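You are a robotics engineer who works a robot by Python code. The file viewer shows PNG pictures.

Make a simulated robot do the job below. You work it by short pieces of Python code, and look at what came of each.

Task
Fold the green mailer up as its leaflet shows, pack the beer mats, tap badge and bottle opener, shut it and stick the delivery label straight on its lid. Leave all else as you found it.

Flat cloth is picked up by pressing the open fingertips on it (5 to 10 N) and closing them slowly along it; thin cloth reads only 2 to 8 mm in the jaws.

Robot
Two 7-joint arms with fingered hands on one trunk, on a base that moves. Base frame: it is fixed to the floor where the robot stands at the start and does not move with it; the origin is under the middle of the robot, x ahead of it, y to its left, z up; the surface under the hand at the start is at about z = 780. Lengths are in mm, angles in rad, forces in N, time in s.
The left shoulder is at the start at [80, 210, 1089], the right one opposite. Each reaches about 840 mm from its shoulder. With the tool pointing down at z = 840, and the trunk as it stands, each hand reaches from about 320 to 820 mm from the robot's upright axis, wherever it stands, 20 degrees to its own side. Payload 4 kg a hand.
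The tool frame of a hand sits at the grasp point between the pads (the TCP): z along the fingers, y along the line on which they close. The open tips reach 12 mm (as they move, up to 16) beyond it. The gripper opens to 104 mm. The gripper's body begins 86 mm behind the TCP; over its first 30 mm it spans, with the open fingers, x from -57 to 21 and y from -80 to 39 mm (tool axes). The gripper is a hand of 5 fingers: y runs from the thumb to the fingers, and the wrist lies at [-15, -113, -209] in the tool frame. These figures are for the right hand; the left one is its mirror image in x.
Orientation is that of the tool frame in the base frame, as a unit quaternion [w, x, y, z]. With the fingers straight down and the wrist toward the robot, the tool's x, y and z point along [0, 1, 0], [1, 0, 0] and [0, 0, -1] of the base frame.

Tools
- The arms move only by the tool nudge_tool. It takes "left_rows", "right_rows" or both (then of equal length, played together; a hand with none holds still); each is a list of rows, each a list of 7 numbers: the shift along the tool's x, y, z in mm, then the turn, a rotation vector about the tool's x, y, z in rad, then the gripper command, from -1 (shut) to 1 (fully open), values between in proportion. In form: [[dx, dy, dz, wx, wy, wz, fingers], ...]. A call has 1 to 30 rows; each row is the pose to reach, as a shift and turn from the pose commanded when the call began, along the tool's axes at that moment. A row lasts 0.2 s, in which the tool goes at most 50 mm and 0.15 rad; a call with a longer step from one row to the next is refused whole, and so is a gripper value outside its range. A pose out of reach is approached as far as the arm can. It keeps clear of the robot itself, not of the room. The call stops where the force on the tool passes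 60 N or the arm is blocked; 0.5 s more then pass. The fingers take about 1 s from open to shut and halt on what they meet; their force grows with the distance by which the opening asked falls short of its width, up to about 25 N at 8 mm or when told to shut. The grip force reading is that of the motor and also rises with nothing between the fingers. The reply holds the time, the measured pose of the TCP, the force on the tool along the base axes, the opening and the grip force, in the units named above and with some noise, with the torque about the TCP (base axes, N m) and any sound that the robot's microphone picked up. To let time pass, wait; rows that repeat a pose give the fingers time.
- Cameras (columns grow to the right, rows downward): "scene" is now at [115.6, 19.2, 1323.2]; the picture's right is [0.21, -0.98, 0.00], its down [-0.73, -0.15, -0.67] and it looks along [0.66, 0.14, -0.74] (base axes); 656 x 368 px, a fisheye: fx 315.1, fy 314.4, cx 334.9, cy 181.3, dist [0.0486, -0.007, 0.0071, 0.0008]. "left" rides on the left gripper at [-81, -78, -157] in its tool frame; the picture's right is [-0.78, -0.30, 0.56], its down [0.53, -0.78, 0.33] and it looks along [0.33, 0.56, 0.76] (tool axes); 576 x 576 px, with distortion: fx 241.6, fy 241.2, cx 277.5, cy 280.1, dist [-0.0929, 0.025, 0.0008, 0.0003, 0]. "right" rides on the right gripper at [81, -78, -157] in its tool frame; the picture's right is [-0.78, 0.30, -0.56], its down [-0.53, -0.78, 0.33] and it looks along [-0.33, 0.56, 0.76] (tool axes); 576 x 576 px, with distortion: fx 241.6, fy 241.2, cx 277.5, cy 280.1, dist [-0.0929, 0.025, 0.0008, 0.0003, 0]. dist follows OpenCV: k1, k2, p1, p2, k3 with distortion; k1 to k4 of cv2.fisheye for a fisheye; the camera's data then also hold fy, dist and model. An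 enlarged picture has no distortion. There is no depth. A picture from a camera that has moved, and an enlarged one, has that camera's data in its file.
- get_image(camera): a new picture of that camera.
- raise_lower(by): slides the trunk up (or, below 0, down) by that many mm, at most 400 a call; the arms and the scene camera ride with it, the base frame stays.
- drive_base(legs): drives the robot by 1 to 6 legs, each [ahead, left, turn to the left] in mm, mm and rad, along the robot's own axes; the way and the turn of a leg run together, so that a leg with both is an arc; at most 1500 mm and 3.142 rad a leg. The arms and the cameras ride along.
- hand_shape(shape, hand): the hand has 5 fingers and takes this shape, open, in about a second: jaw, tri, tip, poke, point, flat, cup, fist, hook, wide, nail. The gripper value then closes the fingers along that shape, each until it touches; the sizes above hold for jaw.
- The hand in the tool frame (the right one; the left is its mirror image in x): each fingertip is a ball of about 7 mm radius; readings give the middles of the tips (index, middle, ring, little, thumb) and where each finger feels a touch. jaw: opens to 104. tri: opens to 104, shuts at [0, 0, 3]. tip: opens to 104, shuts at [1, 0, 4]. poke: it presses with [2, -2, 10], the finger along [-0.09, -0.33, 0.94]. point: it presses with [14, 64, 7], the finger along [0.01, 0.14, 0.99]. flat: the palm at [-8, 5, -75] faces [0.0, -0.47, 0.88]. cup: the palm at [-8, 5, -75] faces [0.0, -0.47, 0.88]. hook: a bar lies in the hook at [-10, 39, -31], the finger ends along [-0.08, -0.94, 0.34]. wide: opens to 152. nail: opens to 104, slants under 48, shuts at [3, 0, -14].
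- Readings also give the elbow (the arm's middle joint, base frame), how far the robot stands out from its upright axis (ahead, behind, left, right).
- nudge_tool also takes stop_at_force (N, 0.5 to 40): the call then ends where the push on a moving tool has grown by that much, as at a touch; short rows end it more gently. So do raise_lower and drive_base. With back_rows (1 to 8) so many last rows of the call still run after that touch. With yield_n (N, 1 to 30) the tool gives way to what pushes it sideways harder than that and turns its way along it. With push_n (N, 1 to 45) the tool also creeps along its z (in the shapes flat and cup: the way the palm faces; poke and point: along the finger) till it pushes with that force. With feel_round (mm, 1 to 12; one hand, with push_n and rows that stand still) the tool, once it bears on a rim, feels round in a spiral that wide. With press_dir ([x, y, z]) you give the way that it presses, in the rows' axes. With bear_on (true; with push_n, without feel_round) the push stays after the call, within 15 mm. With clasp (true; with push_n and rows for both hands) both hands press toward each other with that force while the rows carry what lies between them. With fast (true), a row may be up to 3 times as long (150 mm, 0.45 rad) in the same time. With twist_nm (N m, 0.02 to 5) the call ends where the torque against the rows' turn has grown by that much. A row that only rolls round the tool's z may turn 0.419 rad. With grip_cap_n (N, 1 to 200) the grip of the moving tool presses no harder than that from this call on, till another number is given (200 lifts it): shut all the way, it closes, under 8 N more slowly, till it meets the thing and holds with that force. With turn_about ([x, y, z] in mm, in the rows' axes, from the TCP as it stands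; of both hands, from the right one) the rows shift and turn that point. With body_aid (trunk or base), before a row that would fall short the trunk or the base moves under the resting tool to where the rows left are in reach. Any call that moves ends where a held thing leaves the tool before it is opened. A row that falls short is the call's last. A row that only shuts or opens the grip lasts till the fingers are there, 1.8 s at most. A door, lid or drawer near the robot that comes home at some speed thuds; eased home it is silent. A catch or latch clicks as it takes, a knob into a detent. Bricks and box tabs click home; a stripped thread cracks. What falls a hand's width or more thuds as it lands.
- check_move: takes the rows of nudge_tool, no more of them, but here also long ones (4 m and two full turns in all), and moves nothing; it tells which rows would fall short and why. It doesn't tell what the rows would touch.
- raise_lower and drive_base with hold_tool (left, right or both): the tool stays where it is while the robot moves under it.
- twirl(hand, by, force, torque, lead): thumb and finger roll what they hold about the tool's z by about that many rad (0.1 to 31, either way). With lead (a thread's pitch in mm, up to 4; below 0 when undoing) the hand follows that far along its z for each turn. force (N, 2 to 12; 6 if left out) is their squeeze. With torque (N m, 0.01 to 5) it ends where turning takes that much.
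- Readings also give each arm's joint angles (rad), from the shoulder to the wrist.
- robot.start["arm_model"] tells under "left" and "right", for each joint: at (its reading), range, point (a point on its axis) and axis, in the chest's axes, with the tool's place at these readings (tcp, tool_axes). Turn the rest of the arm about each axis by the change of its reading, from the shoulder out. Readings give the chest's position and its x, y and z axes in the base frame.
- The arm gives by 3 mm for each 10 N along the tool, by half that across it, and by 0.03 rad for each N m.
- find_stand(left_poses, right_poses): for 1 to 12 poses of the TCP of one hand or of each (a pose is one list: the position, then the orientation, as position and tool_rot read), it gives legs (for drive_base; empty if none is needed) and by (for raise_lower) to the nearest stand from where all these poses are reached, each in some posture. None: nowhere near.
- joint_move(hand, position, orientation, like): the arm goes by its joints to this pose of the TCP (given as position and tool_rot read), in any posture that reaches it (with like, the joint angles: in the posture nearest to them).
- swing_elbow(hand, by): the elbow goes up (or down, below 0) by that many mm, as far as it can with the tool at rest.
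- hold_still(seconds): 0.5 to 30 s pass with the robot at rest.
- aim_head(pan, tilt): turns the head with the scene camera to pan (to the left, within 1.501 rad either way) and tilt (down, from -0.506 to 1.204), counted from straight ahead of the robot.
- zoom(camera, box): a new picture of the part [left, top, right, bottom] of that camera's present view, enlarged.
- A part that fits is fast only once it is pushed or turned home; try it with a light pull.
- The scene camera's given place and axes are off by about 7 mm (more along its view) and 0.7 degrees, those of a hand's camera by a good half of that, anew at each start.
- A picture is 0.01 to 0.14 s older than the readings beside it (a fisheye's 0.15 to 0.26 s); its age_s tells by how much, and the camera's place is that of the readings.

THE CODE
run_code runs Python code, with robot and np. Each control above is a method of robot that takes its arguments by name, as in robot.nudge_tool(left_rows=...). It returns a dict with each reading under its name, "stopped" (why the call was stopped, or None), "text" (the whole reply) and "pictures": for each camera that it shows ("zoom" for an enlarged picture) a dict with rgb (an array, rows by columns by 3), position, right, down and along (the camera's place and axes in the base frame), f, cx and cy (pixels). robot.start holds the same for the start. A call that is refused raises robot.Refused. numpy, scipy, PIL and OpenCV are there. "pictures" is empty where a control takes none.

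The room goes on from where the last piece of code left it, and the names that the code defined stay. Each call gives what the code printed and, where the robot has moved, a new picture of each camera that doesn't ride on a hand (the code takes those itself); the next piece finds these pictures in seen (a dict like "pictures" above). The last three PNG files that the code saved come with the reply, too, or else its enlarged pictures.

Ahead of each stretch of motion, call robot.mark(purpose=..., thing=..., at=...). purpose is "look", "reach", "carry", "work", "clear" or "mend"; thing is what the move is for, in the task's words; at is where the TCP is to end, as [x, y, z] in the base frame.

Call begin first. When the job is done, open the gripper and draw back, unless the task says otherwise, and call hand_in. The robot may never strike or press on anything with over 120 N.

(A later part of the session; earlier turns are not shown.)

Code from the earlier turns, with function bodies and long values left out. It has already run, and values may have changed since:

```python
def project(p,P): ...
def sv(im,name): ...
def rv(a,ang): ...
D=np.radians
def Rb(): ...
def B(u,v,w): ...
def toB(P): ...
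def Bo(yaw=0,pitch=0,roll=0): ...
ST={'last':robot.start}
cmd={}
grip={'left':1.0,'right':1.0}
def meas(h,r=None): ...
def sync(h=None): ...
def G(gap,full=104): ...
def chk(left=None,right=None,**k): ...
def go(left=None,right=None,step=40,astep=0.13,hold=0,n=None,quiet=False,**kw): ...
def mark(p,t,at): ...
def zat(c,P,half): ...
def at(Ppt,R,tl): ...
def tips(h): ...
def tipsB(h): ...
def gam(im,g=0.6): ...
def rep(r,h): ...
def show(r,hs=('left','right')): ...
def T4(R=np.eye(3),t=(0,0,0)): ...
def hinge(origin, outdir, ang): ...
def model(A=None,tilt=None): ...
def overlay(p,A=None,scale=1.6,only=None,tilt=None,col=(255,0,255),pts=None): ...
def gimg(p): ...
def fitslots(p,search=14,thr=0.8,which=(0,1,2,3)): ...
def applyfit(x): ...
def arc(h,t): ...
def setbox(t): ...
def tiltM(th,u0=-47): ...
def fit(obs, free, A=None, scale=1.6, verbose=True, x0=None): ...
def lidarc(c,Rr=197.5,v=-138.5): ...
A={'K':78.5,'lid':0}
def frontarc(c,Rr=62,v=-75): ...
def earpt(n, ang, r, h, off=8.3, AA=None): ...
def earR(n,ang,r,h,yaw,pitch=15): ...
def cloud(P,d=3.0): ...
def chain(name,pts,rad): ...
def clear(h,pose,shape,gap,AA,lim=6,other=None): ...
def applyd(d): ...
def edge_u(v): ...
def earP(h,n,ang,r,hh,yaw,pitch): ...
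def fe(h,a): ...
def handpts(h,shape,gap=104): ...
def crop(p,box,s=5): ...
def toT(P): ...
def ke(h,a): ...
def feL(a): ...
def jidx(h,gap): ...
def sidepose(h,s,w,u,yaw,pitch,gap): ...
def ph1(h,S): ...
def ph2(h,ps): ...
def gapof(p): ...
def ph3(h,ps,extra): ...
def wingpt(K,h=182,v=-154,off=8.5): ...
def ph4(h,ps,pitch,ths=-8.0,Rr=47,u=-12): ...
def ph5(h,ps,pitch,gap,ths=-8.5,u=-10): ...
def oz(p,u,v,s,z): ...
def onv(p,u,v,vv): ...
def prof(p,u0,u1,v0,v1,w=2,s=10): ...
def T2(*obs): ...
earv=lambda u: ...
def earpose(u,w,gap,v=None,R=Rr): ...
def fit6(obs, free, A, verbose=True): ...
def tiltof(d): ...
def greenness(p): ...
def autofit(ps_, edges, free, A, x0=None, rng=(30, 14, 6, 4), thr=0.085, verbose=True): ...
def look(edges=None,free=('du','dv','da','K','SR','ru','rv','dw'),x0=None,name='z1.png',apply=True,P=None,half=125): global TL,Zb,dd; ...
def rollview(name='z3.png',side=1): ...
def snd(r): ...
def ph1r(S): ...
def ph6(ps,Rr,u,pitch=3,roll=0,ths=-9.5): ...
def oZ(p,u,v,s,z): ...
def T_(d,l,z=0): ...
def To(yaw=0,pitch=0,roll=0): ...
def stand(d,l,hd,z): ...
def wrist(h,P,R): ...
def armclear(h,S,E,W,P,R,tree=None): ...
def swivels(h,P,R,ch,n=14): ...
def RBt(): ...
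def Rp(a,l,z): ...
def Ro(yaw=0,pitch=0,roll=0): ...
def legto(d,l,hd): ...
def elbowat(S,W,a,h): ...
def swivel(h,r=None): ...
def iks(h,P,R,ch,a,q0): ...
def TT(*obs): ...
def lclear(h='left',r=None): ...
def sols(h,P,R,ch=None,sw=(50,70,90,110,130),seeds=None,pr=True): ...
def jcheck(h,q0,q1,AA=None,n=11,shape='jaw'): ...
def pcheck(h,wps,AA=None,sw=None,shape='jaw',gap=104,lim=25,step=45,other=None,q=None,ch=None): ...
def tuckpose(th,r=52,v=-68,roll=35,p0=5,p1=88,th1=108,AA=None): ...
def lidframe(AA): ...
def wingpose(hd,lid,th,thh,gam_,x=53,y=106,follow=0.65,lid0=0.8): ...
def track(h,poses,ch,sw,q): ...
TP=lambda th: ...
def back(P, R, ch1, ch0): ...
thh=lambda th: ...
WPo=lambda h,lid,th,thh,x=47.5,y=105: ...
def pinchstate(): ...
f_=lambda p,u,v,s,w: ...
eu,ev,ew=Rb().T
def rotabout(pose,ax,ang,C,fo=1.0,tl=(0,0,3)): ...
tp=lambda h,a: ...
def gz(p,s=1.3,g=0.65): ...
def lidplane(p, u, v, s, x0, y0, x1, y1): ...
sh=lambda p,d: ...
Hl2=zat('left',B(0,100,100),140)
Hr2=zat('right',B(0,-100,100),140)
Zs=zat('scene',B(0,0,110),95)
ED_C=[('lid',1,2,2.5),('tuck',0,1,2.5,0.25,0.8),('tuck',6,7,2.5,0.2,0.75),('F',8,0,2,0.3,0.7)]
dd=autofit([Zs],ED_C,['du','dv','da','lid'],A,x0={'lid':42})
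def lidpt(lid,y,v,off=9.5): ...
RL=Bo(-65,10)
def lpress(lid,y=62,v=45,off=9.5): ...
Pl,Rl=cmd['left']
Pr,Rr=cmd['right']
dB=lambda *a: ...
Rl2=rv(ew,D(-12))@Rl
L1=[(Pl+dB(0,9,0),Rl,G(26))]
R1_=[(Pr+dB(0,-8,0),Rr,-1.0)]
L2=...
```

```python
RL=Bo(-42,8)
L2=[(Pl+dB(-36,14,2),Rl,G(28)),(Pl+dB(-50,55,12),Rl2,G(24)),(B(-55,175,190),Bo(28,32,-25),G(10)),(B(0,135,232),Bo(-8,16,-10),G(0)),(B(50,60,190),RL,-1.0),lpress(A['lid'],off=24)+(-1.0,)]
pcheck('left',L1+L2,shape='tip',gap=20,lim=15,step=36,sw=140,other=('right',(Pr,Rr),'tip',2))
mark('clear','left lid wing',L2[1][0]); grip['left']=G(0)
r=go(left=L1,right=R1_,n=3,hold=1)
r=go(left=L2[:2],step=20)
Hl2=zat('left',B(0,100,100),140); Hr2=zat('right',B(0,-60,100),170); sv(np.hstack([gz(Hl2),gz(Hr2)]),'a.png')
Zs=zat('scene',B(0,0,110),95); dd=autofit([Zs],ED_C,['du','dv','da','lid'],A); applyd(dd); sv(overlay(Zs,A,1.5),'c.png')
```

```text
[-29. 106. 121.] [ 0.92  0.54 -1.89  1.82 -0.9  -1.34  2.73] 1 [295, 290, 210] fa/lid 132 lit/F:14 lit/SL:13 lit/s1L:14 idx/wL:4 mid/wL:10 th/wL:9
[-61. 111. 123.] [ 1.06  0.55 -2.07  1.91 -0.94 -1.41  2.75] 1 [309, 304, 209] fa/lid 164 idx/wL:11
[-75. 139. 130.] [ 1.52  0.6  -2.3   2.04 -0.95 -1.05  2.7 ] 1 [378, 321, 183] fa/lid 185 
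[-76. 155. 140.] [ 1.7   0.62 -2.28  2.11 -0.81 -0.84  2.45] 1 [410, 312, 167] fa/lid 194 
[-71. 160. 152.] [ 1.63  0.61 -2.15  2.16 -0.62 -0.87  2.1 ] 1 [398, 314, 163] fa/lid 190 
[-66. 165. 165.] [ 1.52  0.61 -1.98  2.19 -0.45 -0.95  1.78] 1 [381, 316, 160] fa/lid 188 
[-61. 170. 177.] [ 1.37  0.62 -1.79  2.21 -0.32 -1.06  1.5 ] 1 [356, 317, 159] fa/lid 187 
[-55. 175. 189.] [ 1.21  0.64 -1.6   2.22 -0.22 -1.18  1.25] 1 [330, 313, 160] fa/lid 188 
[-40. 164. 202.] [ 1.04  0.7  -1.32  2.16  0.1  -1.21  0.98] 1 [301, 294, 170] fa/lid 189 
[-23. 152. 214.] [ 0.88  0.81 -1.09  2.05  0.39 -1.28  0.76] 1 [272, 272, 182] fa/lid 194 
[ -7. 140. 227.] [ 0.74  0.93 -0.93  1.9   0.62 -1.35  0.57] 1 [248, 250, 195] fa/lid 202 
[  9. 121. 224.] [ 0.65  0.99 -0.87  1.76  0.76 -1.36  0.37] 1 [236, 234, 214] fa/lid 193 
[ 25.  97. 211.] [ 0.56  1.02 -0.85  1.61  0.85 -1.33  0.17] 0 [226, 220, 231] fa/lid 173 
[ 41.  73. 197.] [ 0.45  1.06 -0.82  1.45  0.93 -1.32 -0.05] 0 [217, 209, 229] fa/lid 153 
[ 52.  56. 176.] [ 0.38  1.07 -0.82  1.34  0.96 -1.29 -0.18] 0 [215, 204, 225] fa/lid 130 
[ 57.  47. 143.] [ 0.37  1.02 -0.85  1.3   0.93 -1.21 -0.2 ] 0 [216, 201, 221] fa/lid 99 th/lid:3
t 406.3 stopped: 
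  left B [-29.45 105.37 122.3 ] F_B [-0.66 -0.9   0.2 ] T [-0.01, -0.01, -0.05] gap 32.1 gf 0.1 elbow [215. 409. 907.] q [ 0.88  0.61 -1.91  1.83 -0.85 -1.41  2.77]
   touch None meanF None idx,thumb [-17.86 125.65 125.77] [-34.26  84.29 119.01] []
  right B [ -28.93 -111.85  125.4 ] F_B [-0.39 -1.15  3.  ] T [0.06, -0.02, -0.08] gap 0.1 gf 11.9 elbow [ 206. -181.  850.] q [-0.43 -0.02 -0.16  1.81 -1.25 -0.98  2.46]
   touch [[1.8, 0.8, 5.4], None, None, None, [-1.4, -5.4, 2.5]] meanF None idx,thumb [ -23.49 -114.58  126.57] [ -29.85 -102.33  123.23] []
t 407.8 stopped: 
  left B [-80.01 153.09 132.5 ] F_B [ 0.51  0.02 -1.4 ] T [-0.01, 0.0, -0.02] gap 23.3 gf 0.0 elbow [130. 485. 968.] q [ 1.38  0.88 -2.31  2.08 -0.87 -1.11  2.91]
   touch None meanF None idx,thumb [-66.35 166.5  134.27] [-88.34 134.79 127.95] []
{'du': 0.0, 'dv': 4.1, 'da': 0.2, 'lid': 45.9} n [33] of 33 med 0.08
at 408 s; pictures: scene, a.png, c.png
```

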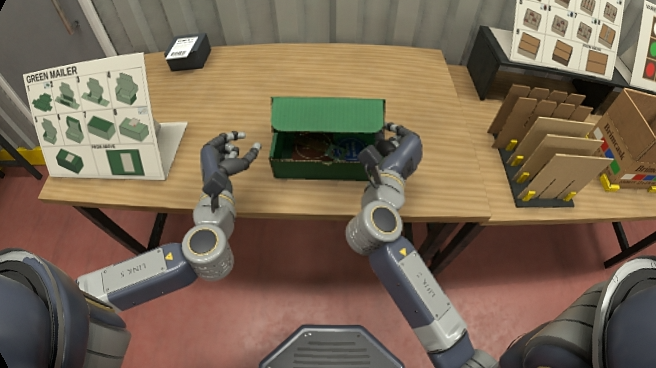

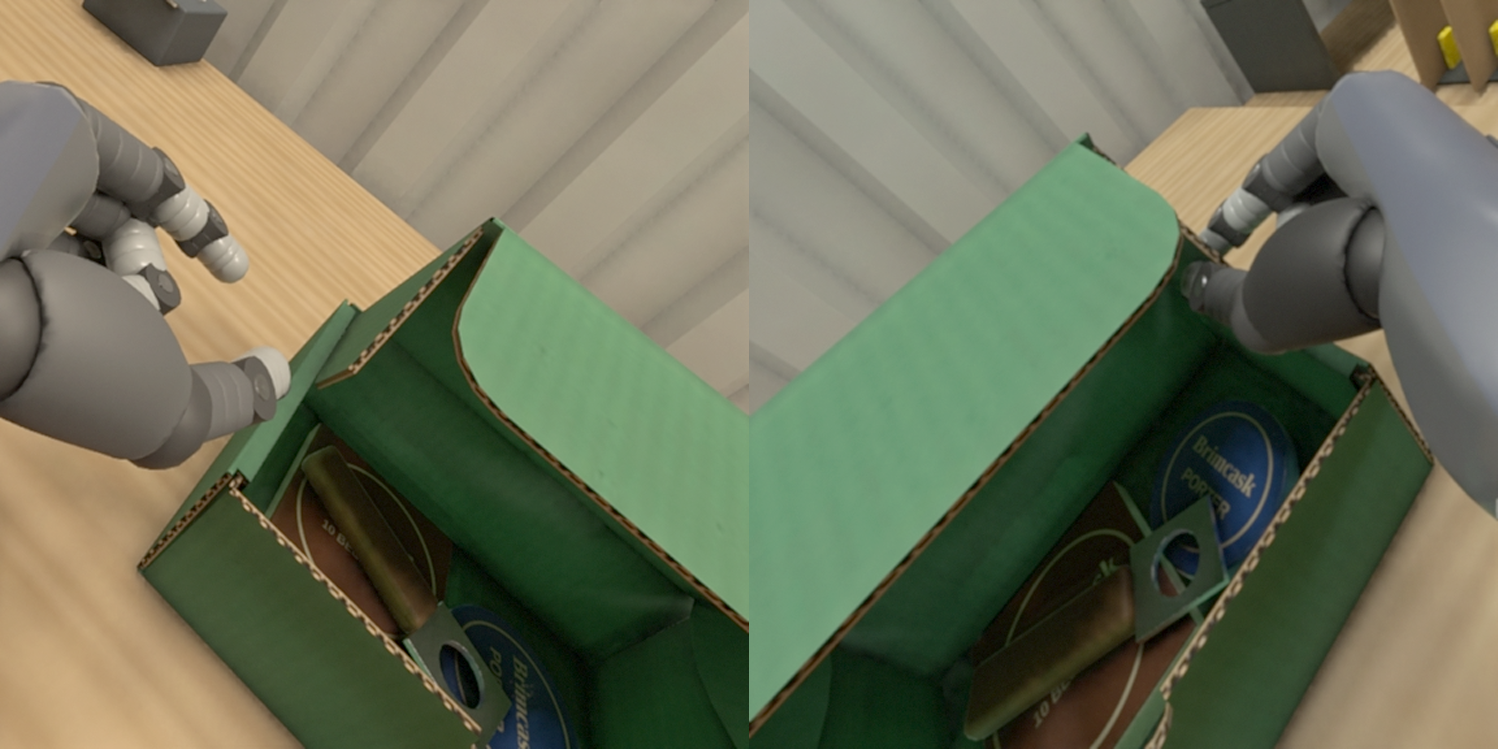

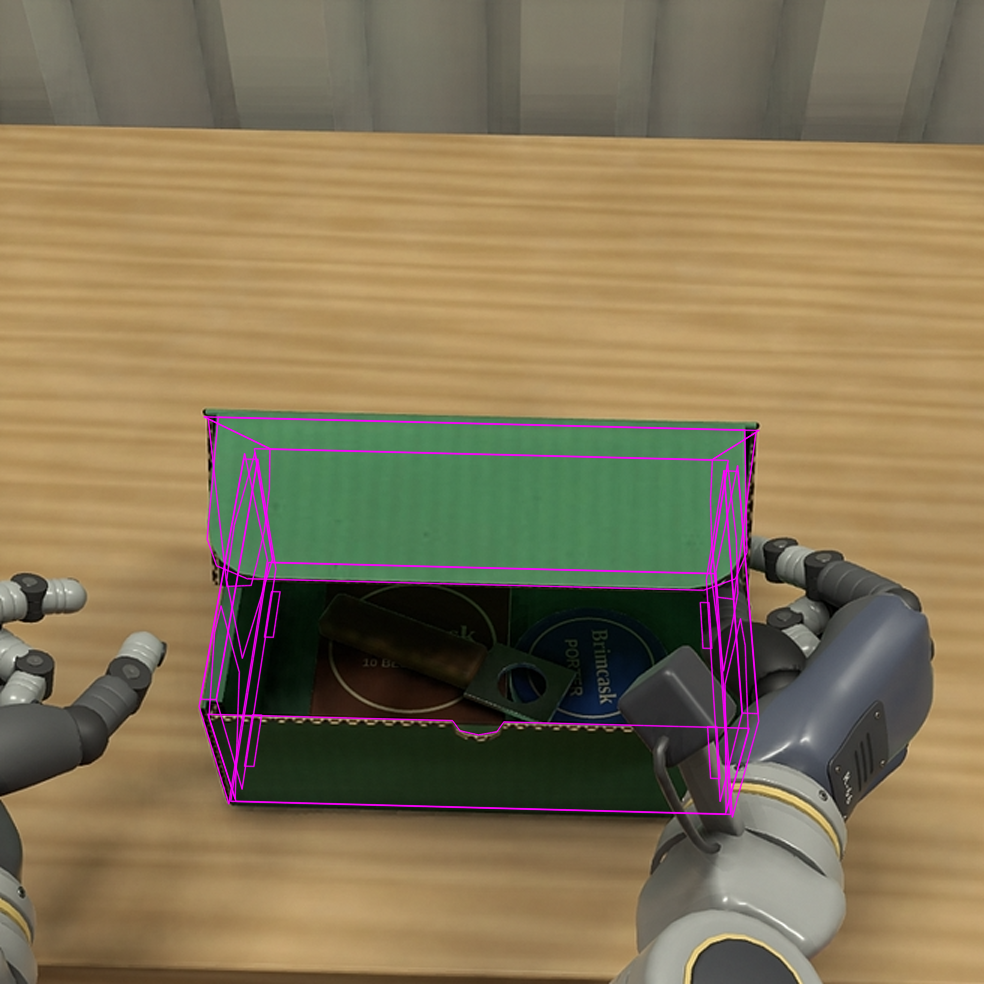

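```python
RL=Bo(-55,-8)
def lpress(lid,y=62,v=45,off=9.5): return at(lidpt(lid,y,v,off),RL,(0,-6,3)),RL
for o in (9.5,12,15): print(o,clear('left',lpress(A['lid'],off=o),'tip',0,A,lim=12))
L3=[(B(-55,175,190),Bo(28,32,-25),G(10)),(B(0,135,232),Bo(-12,12,-10),G(0)),(B(50,60,190),RL,-1.0),lpress(A['lid'],off=24)+(-1.0,)]
mark('reach','lid of the green mailer',lpress(A['lid'])[0])
r=go(left=L3,step=40,grip_cap_n=12)
r=go(left=[lpress(A['lid'],off=6)],step=5,stop_at_force=1.8)
print(ST['last']['right_force'])
Zs=zat('scene',B(0,0,110),95); dd=autofit([Zs],ED_C,['du','dv','da','lid'],A); sv(overlay(Zs,A,1.5),'c.png'); sv(overlay(zat('left',B(30,20,130),170),A,1.3),'a.png')
```

```text
9.5 idx/lid:2 th/lid:1
12 idx/lid:4 th/lid:3
15 idx/lid:7 th/lid:6
t 412.9 stopped: 
  left B [ 60.02  41.31 140.7 ] F_B [0.69 1.1  0.1 ] T [0.02, 0.02, 0.0] gap 0.0 gf 11.8 elbow [ 398.  407. 1149.] q [ 0.32  1.56 -1.57  0.95  1.75 -1.09 -0.39]
   touch None meanF None idx,thumb [ 60.69  37.7  135.79] [ 56.77  46.28 139.52] []
t 414.4 stopped: stopped in row 4 (left hand): the force on the tool changed by as much as was asked; the commanded pose now li
  left B [ 48.57  40.82 131.8 ] F_B [-0.26  0.25  0.6 ] T [-0.02, -0.03, 0.01] gap 0.0 gf 12.3 elbow [ 391.  417. 1143.] q [ 0.35  1.54 -1.58  1.02  1.72 -1.06 -0.35]
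   touch None meanF None idx,thumb [ 49.25  37.22 126.88] [ 46.18  45.79 130.45] []
[0.6, 0.2, -0.6]
{'du': -2.9, 'dv': 2.4, 'da': 2.2, 'lid': 46.2} n [33] of 33 med 0.1
at 414 s; pictures: scene, c.png, a.png
```

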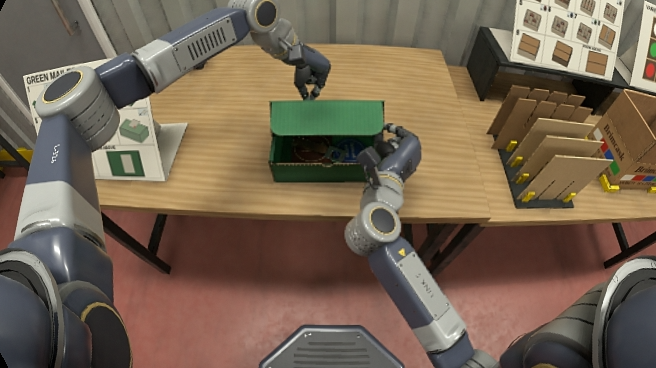

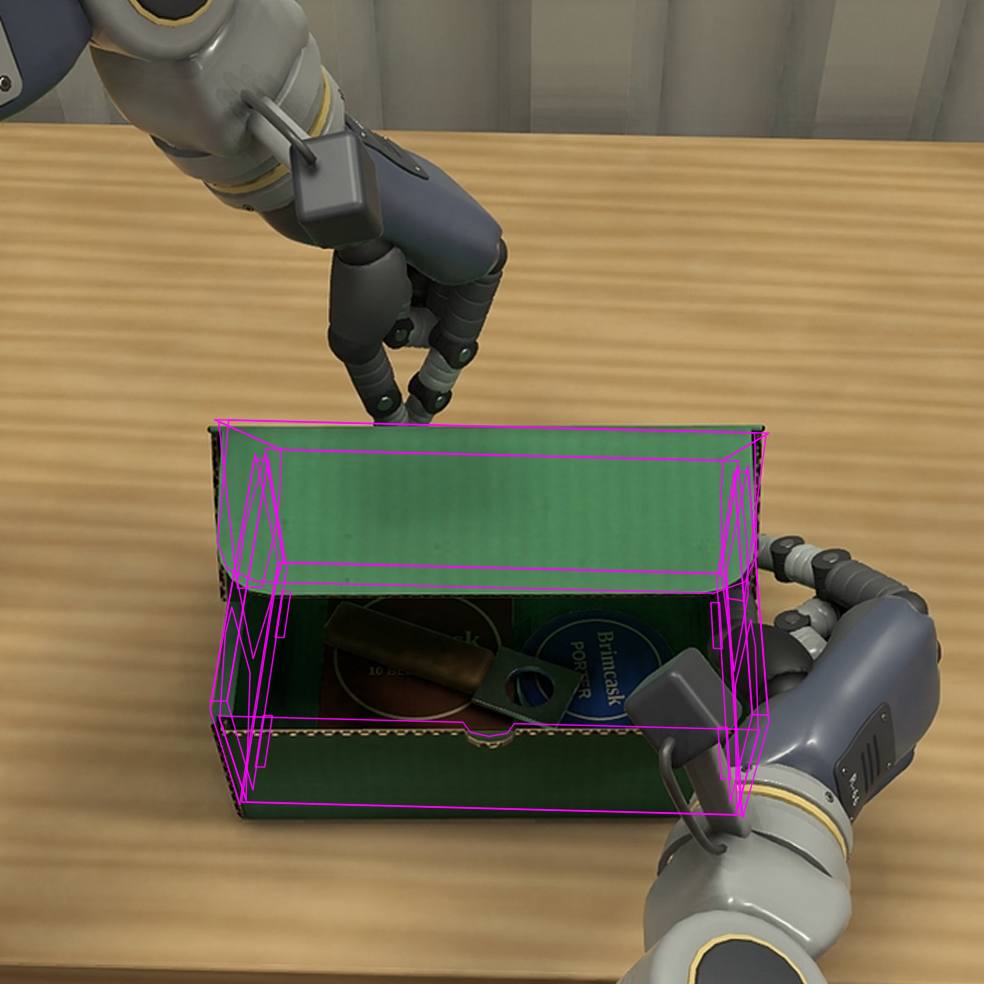

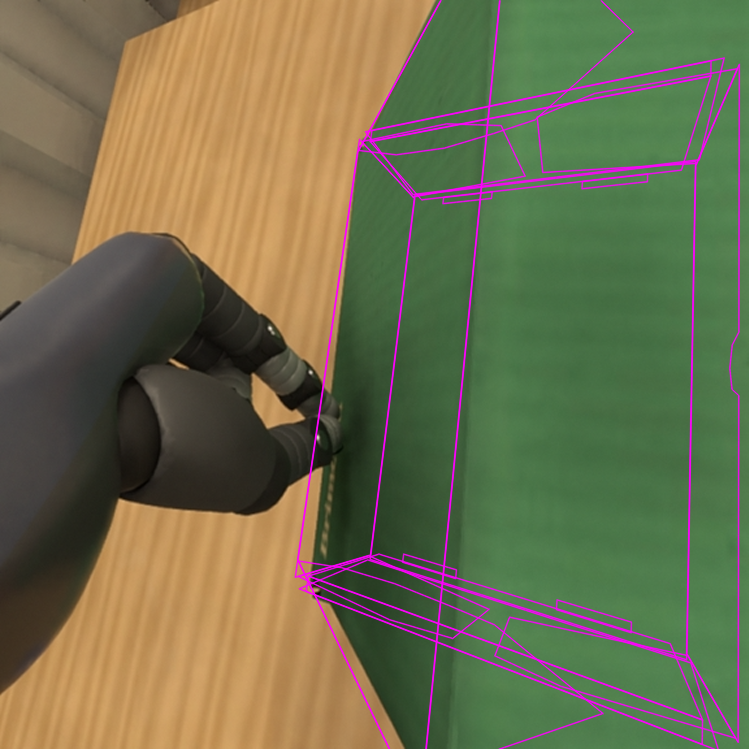

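```python
applyd(dd); A.update(wL=90,wR=90,tuck=66,F=84.5)
print(ST['last']['left_fingertips'],ST['last']['right_fingertips'])
P,R=meas('left'); f=np.array(ST['last']['left_fingertips']); h_,ey,en=lidframe(A)
for k in (0,4): q=toB(P+R@f[k])-h_; print('ball',k,q@ey,-q@en)
RT=Bo(22,45,0); BALLS=np.array([[1,4,3],[0,-6,3.]])
def tpush(lid,th,r=37,v=-30,off=9.5,R=None):
    R=RT if R is None else R; h,ey,en=lidframe(dict(A,lid=lid)); top=h+149.5*ey; d=ey*np.cos(D(th))+en*np.sin(D(th)); no=ey*np.sin(D(th))-en*np.cos(D(th))
    C=top+r*d+off*no; C[1]=v; n_=Rb()@no; mid=BALLS.mean(0); ext=min(((b-mid)@R.T)@n_ for b in BALLS)
    return at(B(*C)-ext*n_,R,mid),R
Pr,Rr=cmd['right']; Rr2=rv(ew,D(14))@Rr
R2_=[(Pr+dB(0,-2,0),Rr,G(26)),(Pr+dB(-36,-6,2),Rr,G(28)),(Pr+dB(-62,-30,8),Rr2,G(22)),(B(-140,-95,150),Bo(-5,55,25),G(6)),(B(-135,-40,170),RT,-1.0),tpush(58,66,off=25)+(-1.0,)]
pcheck('right',R2_,shape='tip',gap=20,lim=15,step=36,sw=170,other=('left',meas('left'),'tip',0))
for lid,th in ((58,66),(59,85),(60,104),(67,104),(72,102)):
    print(lid,th,toB(tpush(lid,th)[0]),clear('right',tpush(lid,th),'tip',0,dict(A,lid=lid,tuck=th),lim=12,other=('left',lpress(lid),'tip',0)))
chk(right=R2_+[tpush(58,66),tpush(60,104),tpush(72,102)])
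```

```text
[[-1.5, 4.0, 4.4], [8.7, -1.6, -58.7], [25.2, -4.3, -65.9], [36.8, -6.4, -70.4], [0.9, -5.2, 2.1]] [[4.5, 3.8, 4.7], [-7.6, -1.9, -58.9], [-24.7, -3.9, -65.5], [-36.7, -5.9, -71.5], [0.9, -10.5, 2.7]]
ball 0 54.45148403077108 13.458033789452907
ball 4 58.92913161389252 13.890358837005028
[ -31. -117.  123.] [-2.03 -0.14  1.32  1.79 -1.18 -1.09  2.54] 1 [730, 478, 447] fa/lid 128 idx/wR:14 th/wR:1
[ -65. -121.  124.] [-1.51 -0.19  0.75  1.89 -1.21 -1.16  2.56] 1 [752, 497, 455] fa/lid 162 th/wR:13
[ -87. -139.  129.] [-0.9  -0.36  0.33  2.04 -1.13 -0.79  2.49] 1 [761, 564, 483] fa/lid 194 
[ -99. -138.  133.] [-0.75 -0.43  0.25  2.08 -1.17 -0.6   2.39] 1 [761, 587, 491] fa/lid 210 
[-107. -129.  137.] [-0.72 -0.46  0.23  2.09 -1.29 -0.53  2.33] 1 [761, 592, 490] fa/lid 218 
[-116. -120.  140.] [-0.7  -0.49  0.21  2.1  -1.41 -0.45  2.26] 1 [761, 598, 491] fa/lid 226 
[-124. -111.  144.] [-0.67 -0.52  0.19  2.12 -1.52 -0.37  2.18] 1 [761, 604, 493] fa/lid 232 
[-133. -103.  147.] [-0.64 -0.54  0.18  2.14 -1.61 -0.28  2.09] 1 [761, 610, 496] fa/lid 238 
[-140.  -90.  152.] [-0.65 -0.54  0.18  2.18 -1.42 -0.2   1.72] 1 [761, 614, 484] fa/lid 240 
[-137.  -60.  163.] [-0.84 -0.42  0.29  2.26 -0.51 -0.41  0.69] 1 [761, 601, 445] fa/lid 227 
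[-123.  -38.  170.] [-1.14 -0.27  0.56  2.25 -0.28 -0.64  0.39] 1 [761, 581, 414] fa/lid 208 
[-88. -31. 171.] [-1.56 -0.17  1.03  2.15 -0.18 -0.66  0.31] 1 [746, 559, 400] fa/lid 175 idx/tuck:3 th/tuck:7
58 66 [-79.94 -30.99 157.35] idx/tuck:5 th/tuck:1
59 85 [-74.9  -30.99 142.17] idx/tuck:2 th/tuck:2
60 104 [-68.28 -30.99 131.33] idx/tuck:1 th/tuck:6
67 104 [-73.85 -30.99 113.04] idx/lid:12 idx/tuck:1 th/tuck:7
72 102 [-77.51 -30.99 100.17] th/F:7 idx/lid:11 mid/lid:12 idx/tuck:1 mid/tuck:12 th/tuck:8
every row is in reach
right fingertips at the last pose, as now bent (base frame): [[587.0, 104.0, 880.0], [554.0, 67.0, 921.0], [558.0, 49.0, 924.0], [560.0, 36.0, 926.0], [580.0, 95.0, 871.0]]
at 414 s; pictures: scene
```

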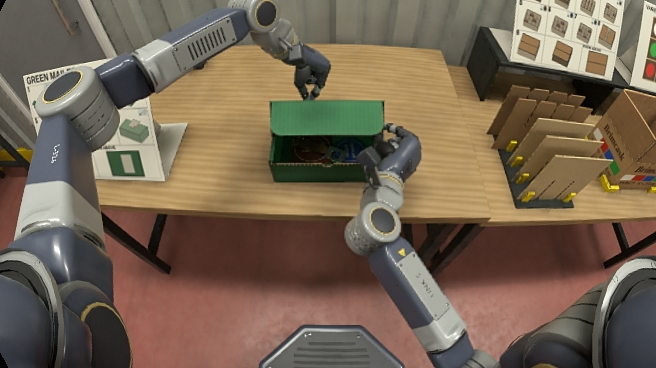

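```python
mark('clear','right lid wing',R2_[2][0]); grip['right']=G(0)
r=go(right=R2_[:1],n=2,hold=1,quiet=True)
r=go(right=R2_[1:3],step=22)
Zs=zat('scene',B(0,0,110),95); dd=autofit([Zs],ED_C,['du','dv','da','lid'],A); applyd(dd)
sync('left'); LY=58
lp=lambda lid,off=8.5: lpress(lid,y=LY,v=42,off=off)
mark('work','lid and tuck flap of the green mailer',tpush(60,104)[0])
r=go(left=[lp(A['lid']),lp((A['lid']+58)/2),lp(58,off=7),lp(58,off=7)],right=[(B(-140,-95,155),Bo(-5,38,20),G(6)),(B(-130,-42,178),RT,-1.0),tpush(58,66,off=26)+(-1.0,)],step=34,hold=1)
Zs=zat('scene',B(0,0,110),95); dd=autofit([Zs],ED_C,['du','dv','da','lid'],A,x0={'lid':57}); sv(overlay(Zs,dict(A,lid=dd['lid']),1.5),'c.png'); sv(overlay(zat('right',B(-60,0,120),170),dict(A,lid=dd['lid']),1.3),'a.png')
```

```text
t 417.8 stopped: 
  right B [ -93.34 -144.75  131.3 ] F_B [-0.24 -0.15  0.6 ] T [0.03, 0.0, 0.02] gap 22.4 gf 0.1 elbow [ 110. -232.  880.] q [-0.35 -0.38 -0.01  2.09 -1.03 -0.53  2.27]
   touch None meanF None idx,thumb [ -81.15 -157.16  132.83] [-100.84 -127.69  126.46] []
{'du': 0.1, 'dv': 0.4, 'da': 0.1, 'lid': 42.6} n [32] of 33 med 0.08
t 421.1 stopped: 
  left B [ 42.43  33.43 123.1 ] F_B [4.41 0.09 7.3 ] T [0.05, -0.05, -0.01] gap 0.0 gf 12.2 elbow [ 387.  422. 1137.] q [ 0.38  1.52 -1.59  1.08  1.69 -1.04 -0.32]
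   touch None meanF None idx,thumb [ 43.17  28.42 118.52] [ 43.54  37.8  122.82] []
  right B [-88.7  -31.36 172.4 ] F_B [-2.95 -0.91 -0.8 ] T [0.0, 0.05, -0.03] gap 0.0 gf 11.8 elbow [ 199. -207.  857.] q [-1.17 -0.1   0.69  2.17 -0.1  -0.67  0.16]
   touch None meanF None idx,thumb [-85.29 -28.48 170.97] [-91.48 -32.53 165.35] []
{'du': -9.5, 'dv': -0.4, 'da': 2.3, 'lid': 57.0} n [9] of 33 med 0.05
at 421 s; pictures: scene, c.png, a.png
```

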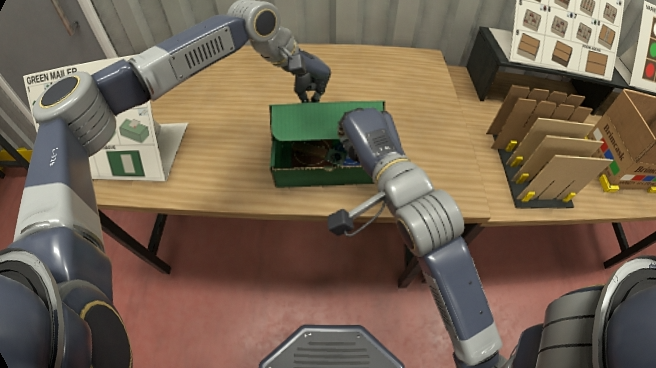

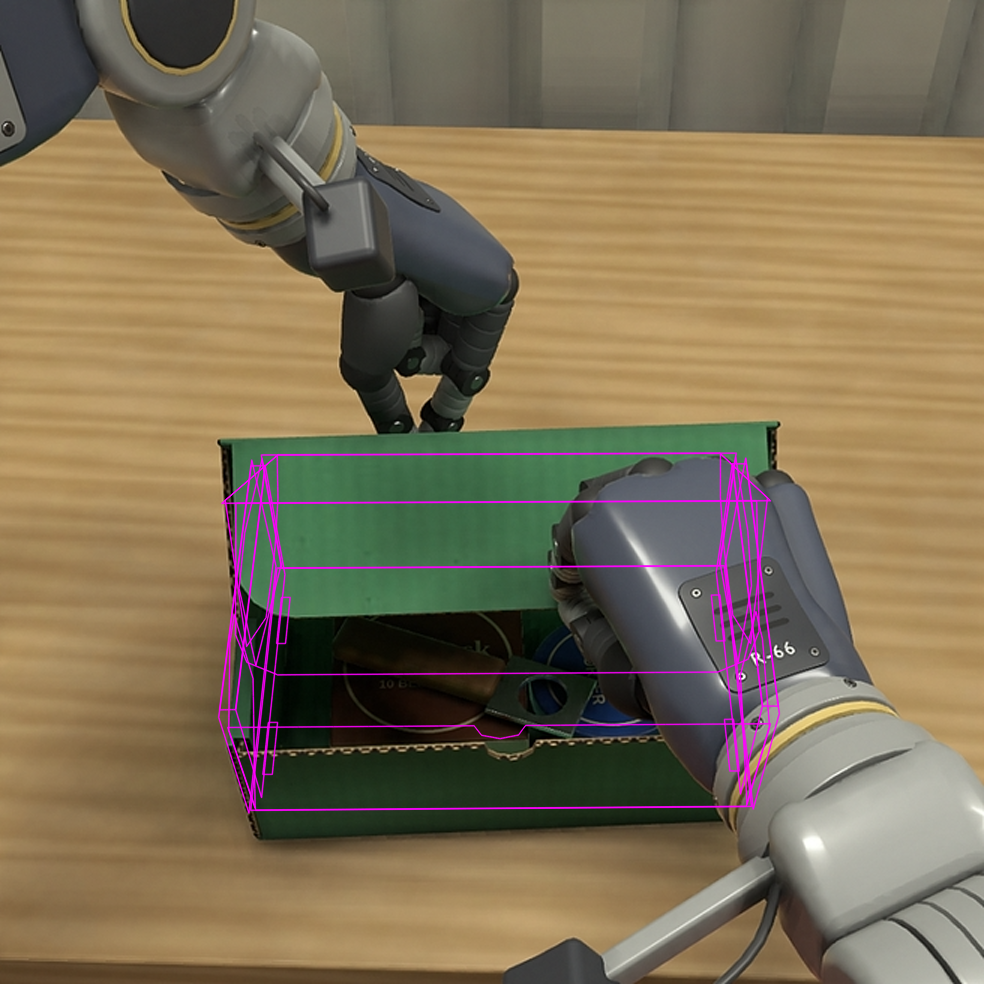

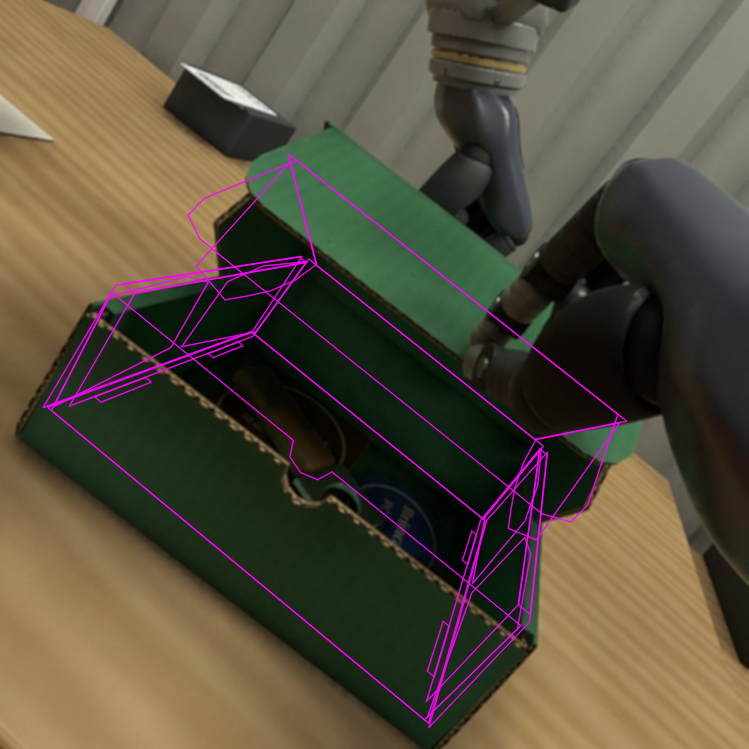

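```python
ED_C2=[('lid',1,2,2.5),('tuck',6,7,2.5,0.3,0.8),('F',8,0,2,0.25,0.9)]
Hr2=zat('right',B(-60,0,120),170)
dd=autofit([Zs],ED_C2,['du','dv','da','lid'],A,x0={'lid':43,'du':-9.5,'da':2.3}); applyd(dd)
def tuckfit(p,pts,s):
    best=min((np.mean([abs(np.cross(b-a,np.array(q)/s-a))/np.linalg.norm(b-a) for q in pts]),t) for t in np.arange(50,125,0.5) for m in [model(dict(A,tuck=t))] for a,b in [(project(p,m['tuck'][3]),project(p,m['tuck'][4]))])
    return best
import warnings; warnings.filterwarnings('ignore')
def cr2(a,b): return a[0]*b[1]-a[1]*b[0]
def tuckfit(p,pts,s):
    o=[]
    for t in np.arange(50,125,0.5):
        m=model(dict(A,tuck=t)); a,b=project(p,m['tuck'][3]),project(p,m['tuck'][4]); o.append((np.mean([abs(cr2(b-a,np.array(q)/s-a))/np.linalg.norm(b-a) for q in pts]),t))
    return min(o)
print(tuckfit(Zs,[(300,617),(500,609)],1.5),tuckfit(Hr2,[(300,243),(440,352)],1.3))
sv(overlay(Zs,A,1.5),'c.png'); sv(overlay(Hr2,A,1.3),'a.png')
def balls():
    h_,ey,en=lidframe(A)
    for hd in ('left','right'):
        P,R=meas(hd); f=np.array(ST['last'][hd+'_fingertips'])
        for k in (0,4):
            C=toB(P+R@f[k]); q=C-h_
            if hd=='left': print(hd,k,C,'y %.1f off %.1f'%(q@ey,-q@en))
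            else:
                th=D(A['tuck']); q=q-149.5*ey; print(hd,k,C,'r %.1f off %.1f'%(q@(ey*np.cos(th)+en*np.sin(th)),q@(ey*np.sin(th)-en*np.cos(th))))
balls(); print(toB(cmd['left'][0]),toB(meas('left')[0]))
```

```text
{'du': -9.4, 'dv': -1.0, 'da': 2.4, 'lid': 45.1} n [35] of 36 med 0.07
(np.float64(0.15740948184913905), np.float64(74.5)) (np.float64(0.3509267413309063), np.float64(81.0))
left 0 [ 53.76  27.19 118.52] y 48.3 off 7.1
left 4 [ 54.52  36.55 122.82] y 51.0 off 10.5
right 0 [-76.97 -24.28 170.97] r 60.7 off 0.5
right 4 [-83.33 -28.07 165.35] r 68.4 off -2.9
[ 51.75  35.51 119.17] [ 53.23  32.23 123.1 ]
at 421 s; pictures: c.png, a.png
```

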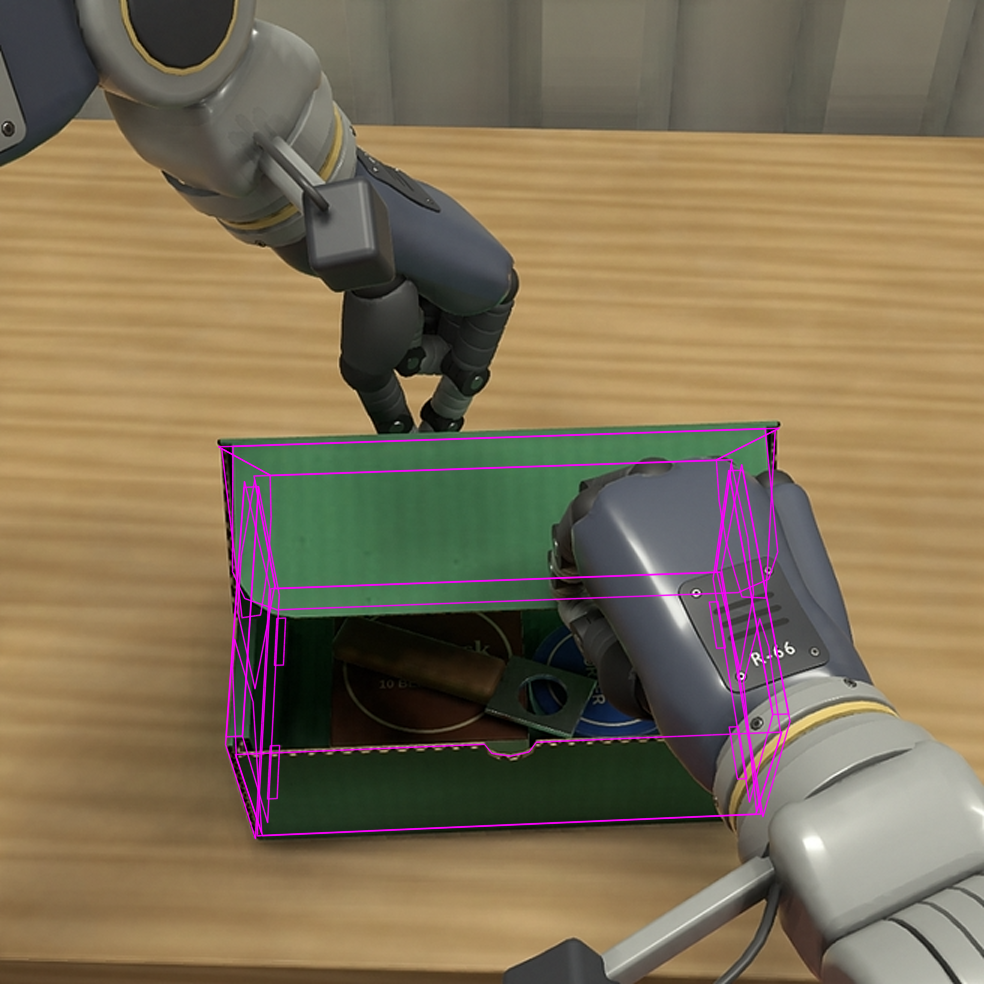

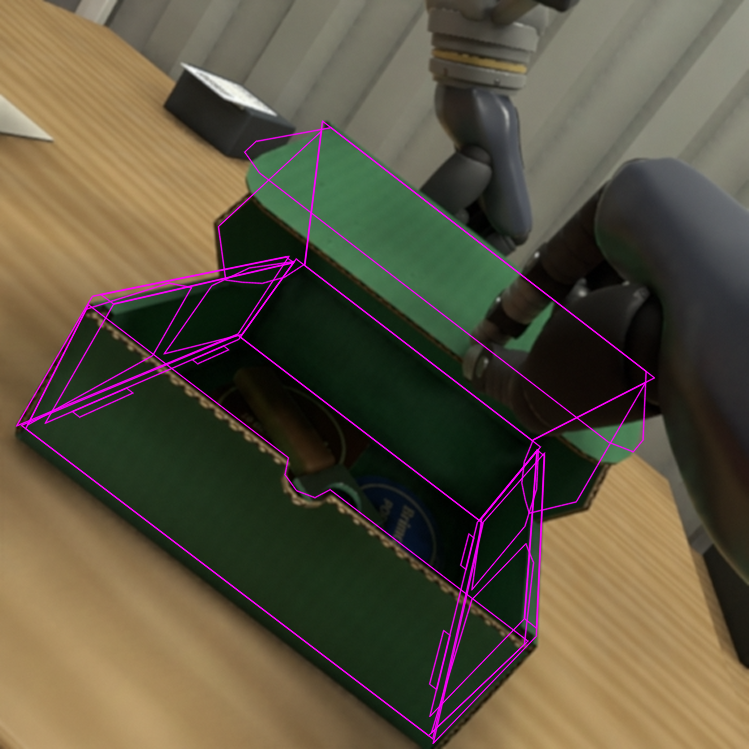

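```python
eu,ev,ew=Rb().T; dB=lambda *a: Rb()@np.array(a,float); RT=Bo(18,45,0)
h_,ey,en=lidframe(A); HG=B(*h_); L0=A['lid']
Lb=(cmd['left'][0]-Rb()@en*2.0,cmd['left'][1])
lf=lambda lid: rotabout(Lb,ev,-(lid-L0),HG,0.0)
TV=-25
r=go(right=[tpush(L0,66,r=60,v=TV,off=14),tpush(L0,66,r=44,v=TV,off=17),tpush(L0,66,r=37,v=TV,off=11)],left=[Lb],n=4,quiet=True)
r=go(right=[tpush(L0+1,76,r=37,v=TV),tpush(L0+5,88,r=37,v=TV),tpush(L0+10,99,r=37,v=TV)],left=[lf(L0+1),lf(L0+5),lf(L0+10)],n=7,hold=2)
def state(x0,box=(-50,0,120)):
    global Zs,Hr2,dd
    Zs=zat('scene',B(0,0,110),95); Hr2=zat('right',B(*box),170)
    dd=autofit([Zs],ED_C2,['du','dv','da','lid'],A,x0=x0); applyd(dd)
    sv(overlay(Zs,A,1.5),'c.png'); sv(overlay(Hr2,A,1.3),'a.png'); balls()
A['tuck']=95; state({'lid':L0+8})
```

```text
t 424.7 stopped: 
  left B [ 48.58  33.83 115.6 ] F_B [ 1.77 -0.35  1.4 ] T [0.0, 0.01, -0.01] gap 0.0 gf 5.3 elbow [ 385.  426. 1134.] q [ 0.39  1.51 -1.6   1.11  1.67 -1.02 -0.29]
   touch None meanF [1.35 0.23 1.61] idx,thumb [ 49.12  28.78 111.03] [ 48.47  38.76 114.37] []
  right B [-65.16 -25.57 147.  ] F_B [-0.39 -0.73  2.2 ] T [0.01, -0.02, 0.01] gap 0.0 gf 12.4 elbow [ 196. -206.  856.] q [-1.14 -0.1   0.66  2.07 -0.19 -0.58  0.24]
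   touch [None, [-11.7, 21.2, -22.7], None, None, None] meanF [-1.09 -0.43  1.43] idx,thumb [-62.32 -20.77 146.07] [-65.61 -28.43 143.75] []
{'du': -19.4, 'dv': 6.4, 'da': 6.9, 'lid': 50.4} n [22] of 36 med 0.1
left 0 [ 70.71  13.99 111.03] y 29.9 off 17.5
left 4 [ 71.27  23.97 114.37] y 31.7 off 20.3
right 0 [-45.87 -21.82 146.07] r 36.8 off -7.1
right 4 [-50.06 -29.02 143.75] r 41.2 off -5.2
at 425 s; pictures: scene, c.png, a.png
```

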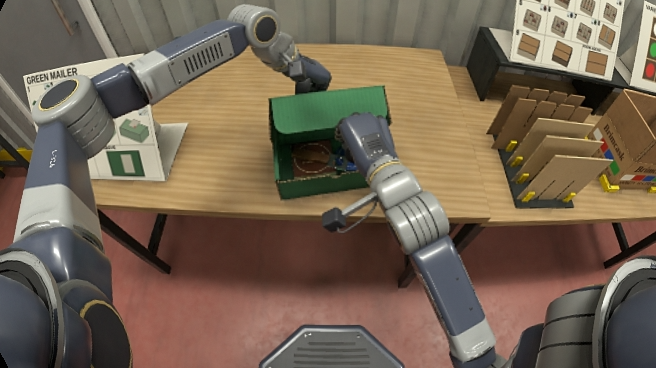

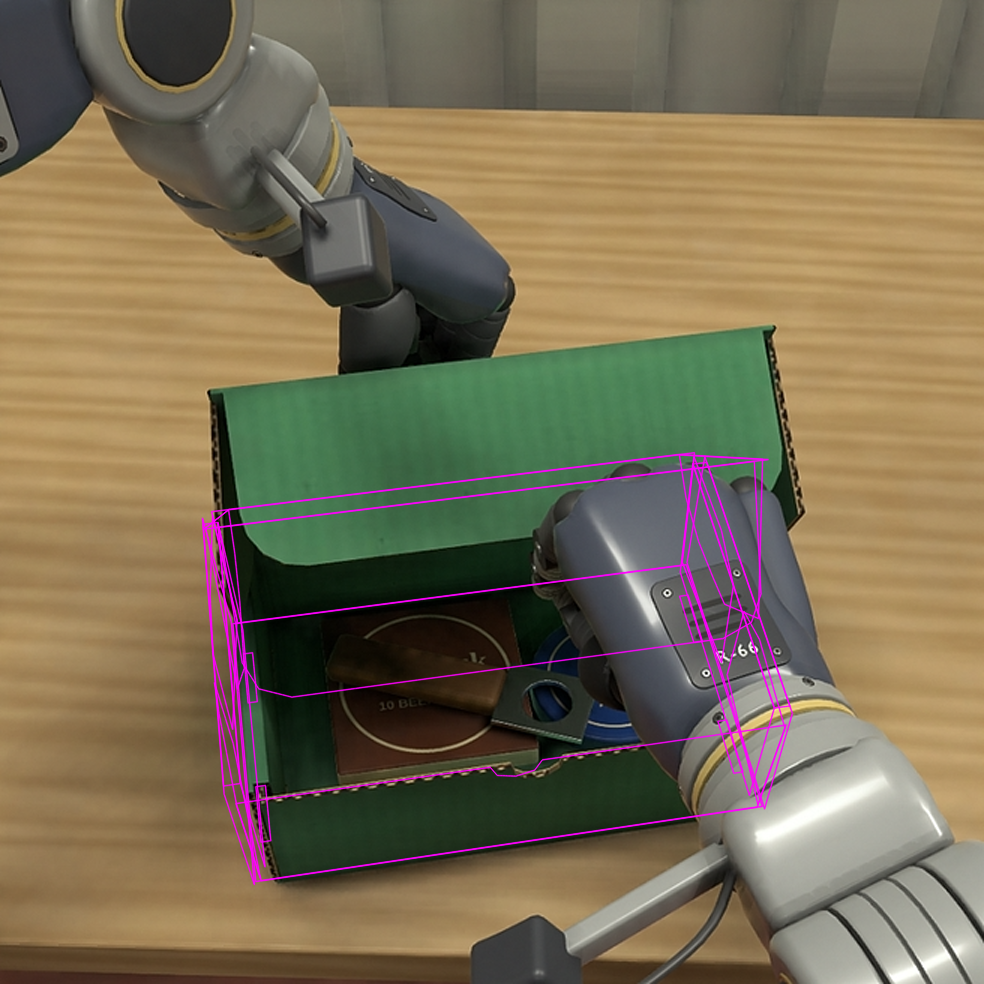

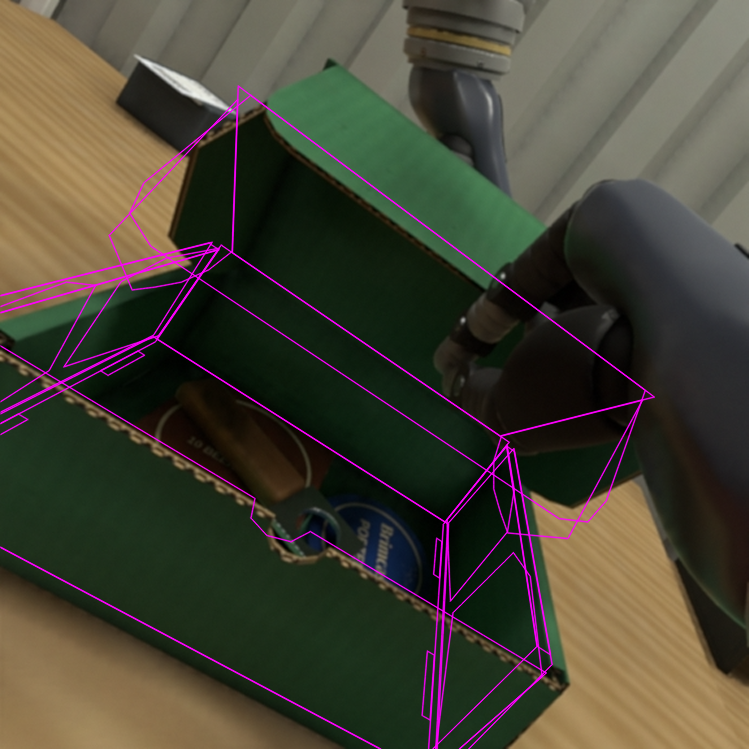

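```python
A['tuck']=78
def state(x0,box=(-50,0,120),ed=None,rng=(30,14,6,4)):
    global Zs,Hr2,dd
    Zs=zat('scene',B(0,0,110),95); Hr2=zat('right',B(*box),170)
    dd=autofit([Zs],ed or ED_C2,['du','dv','da','lid'],A,x0=x0,rng=rng); applyd(dd)
    sv(overlay(Zs,A,1.5),'c.png'); sv(overlay(Hr2,A,1.3),'a.png'); balls()
state({'lid':26,'dv':-9},ed=[('lid',1,2,2.5),('F',8,0,2,0.2,0.95),('wR',5,6,2.5,0.1,0.9),('wL',5,6,2.5,0.45,0.9)])
sv(np.hstack([gz(zat('right',B(50,108,85),45),1.2,0.5),gz(zat('right',B(50,-108,85),70),1.2,0.5)]),'b.png')
```

```text
{'du': -0.1, 'dv': -6.9, 'da': 0.0, 'lid': 32.1} n [39] of 43 med 0.08
left 0 [ 70.81  20.89 111.03] y 33.8 off 7.3
left 4 [ 71.37  30.87 114.37] y 36.5 off 9.4
right 0 [-45.77 -14.92 146.07] r 70.1 off -44.2
right 4 [-49.96 -22.12 143.75] r 74.8 off -45.2
at 425 s; pictures: c.png, a.png, b.png
```

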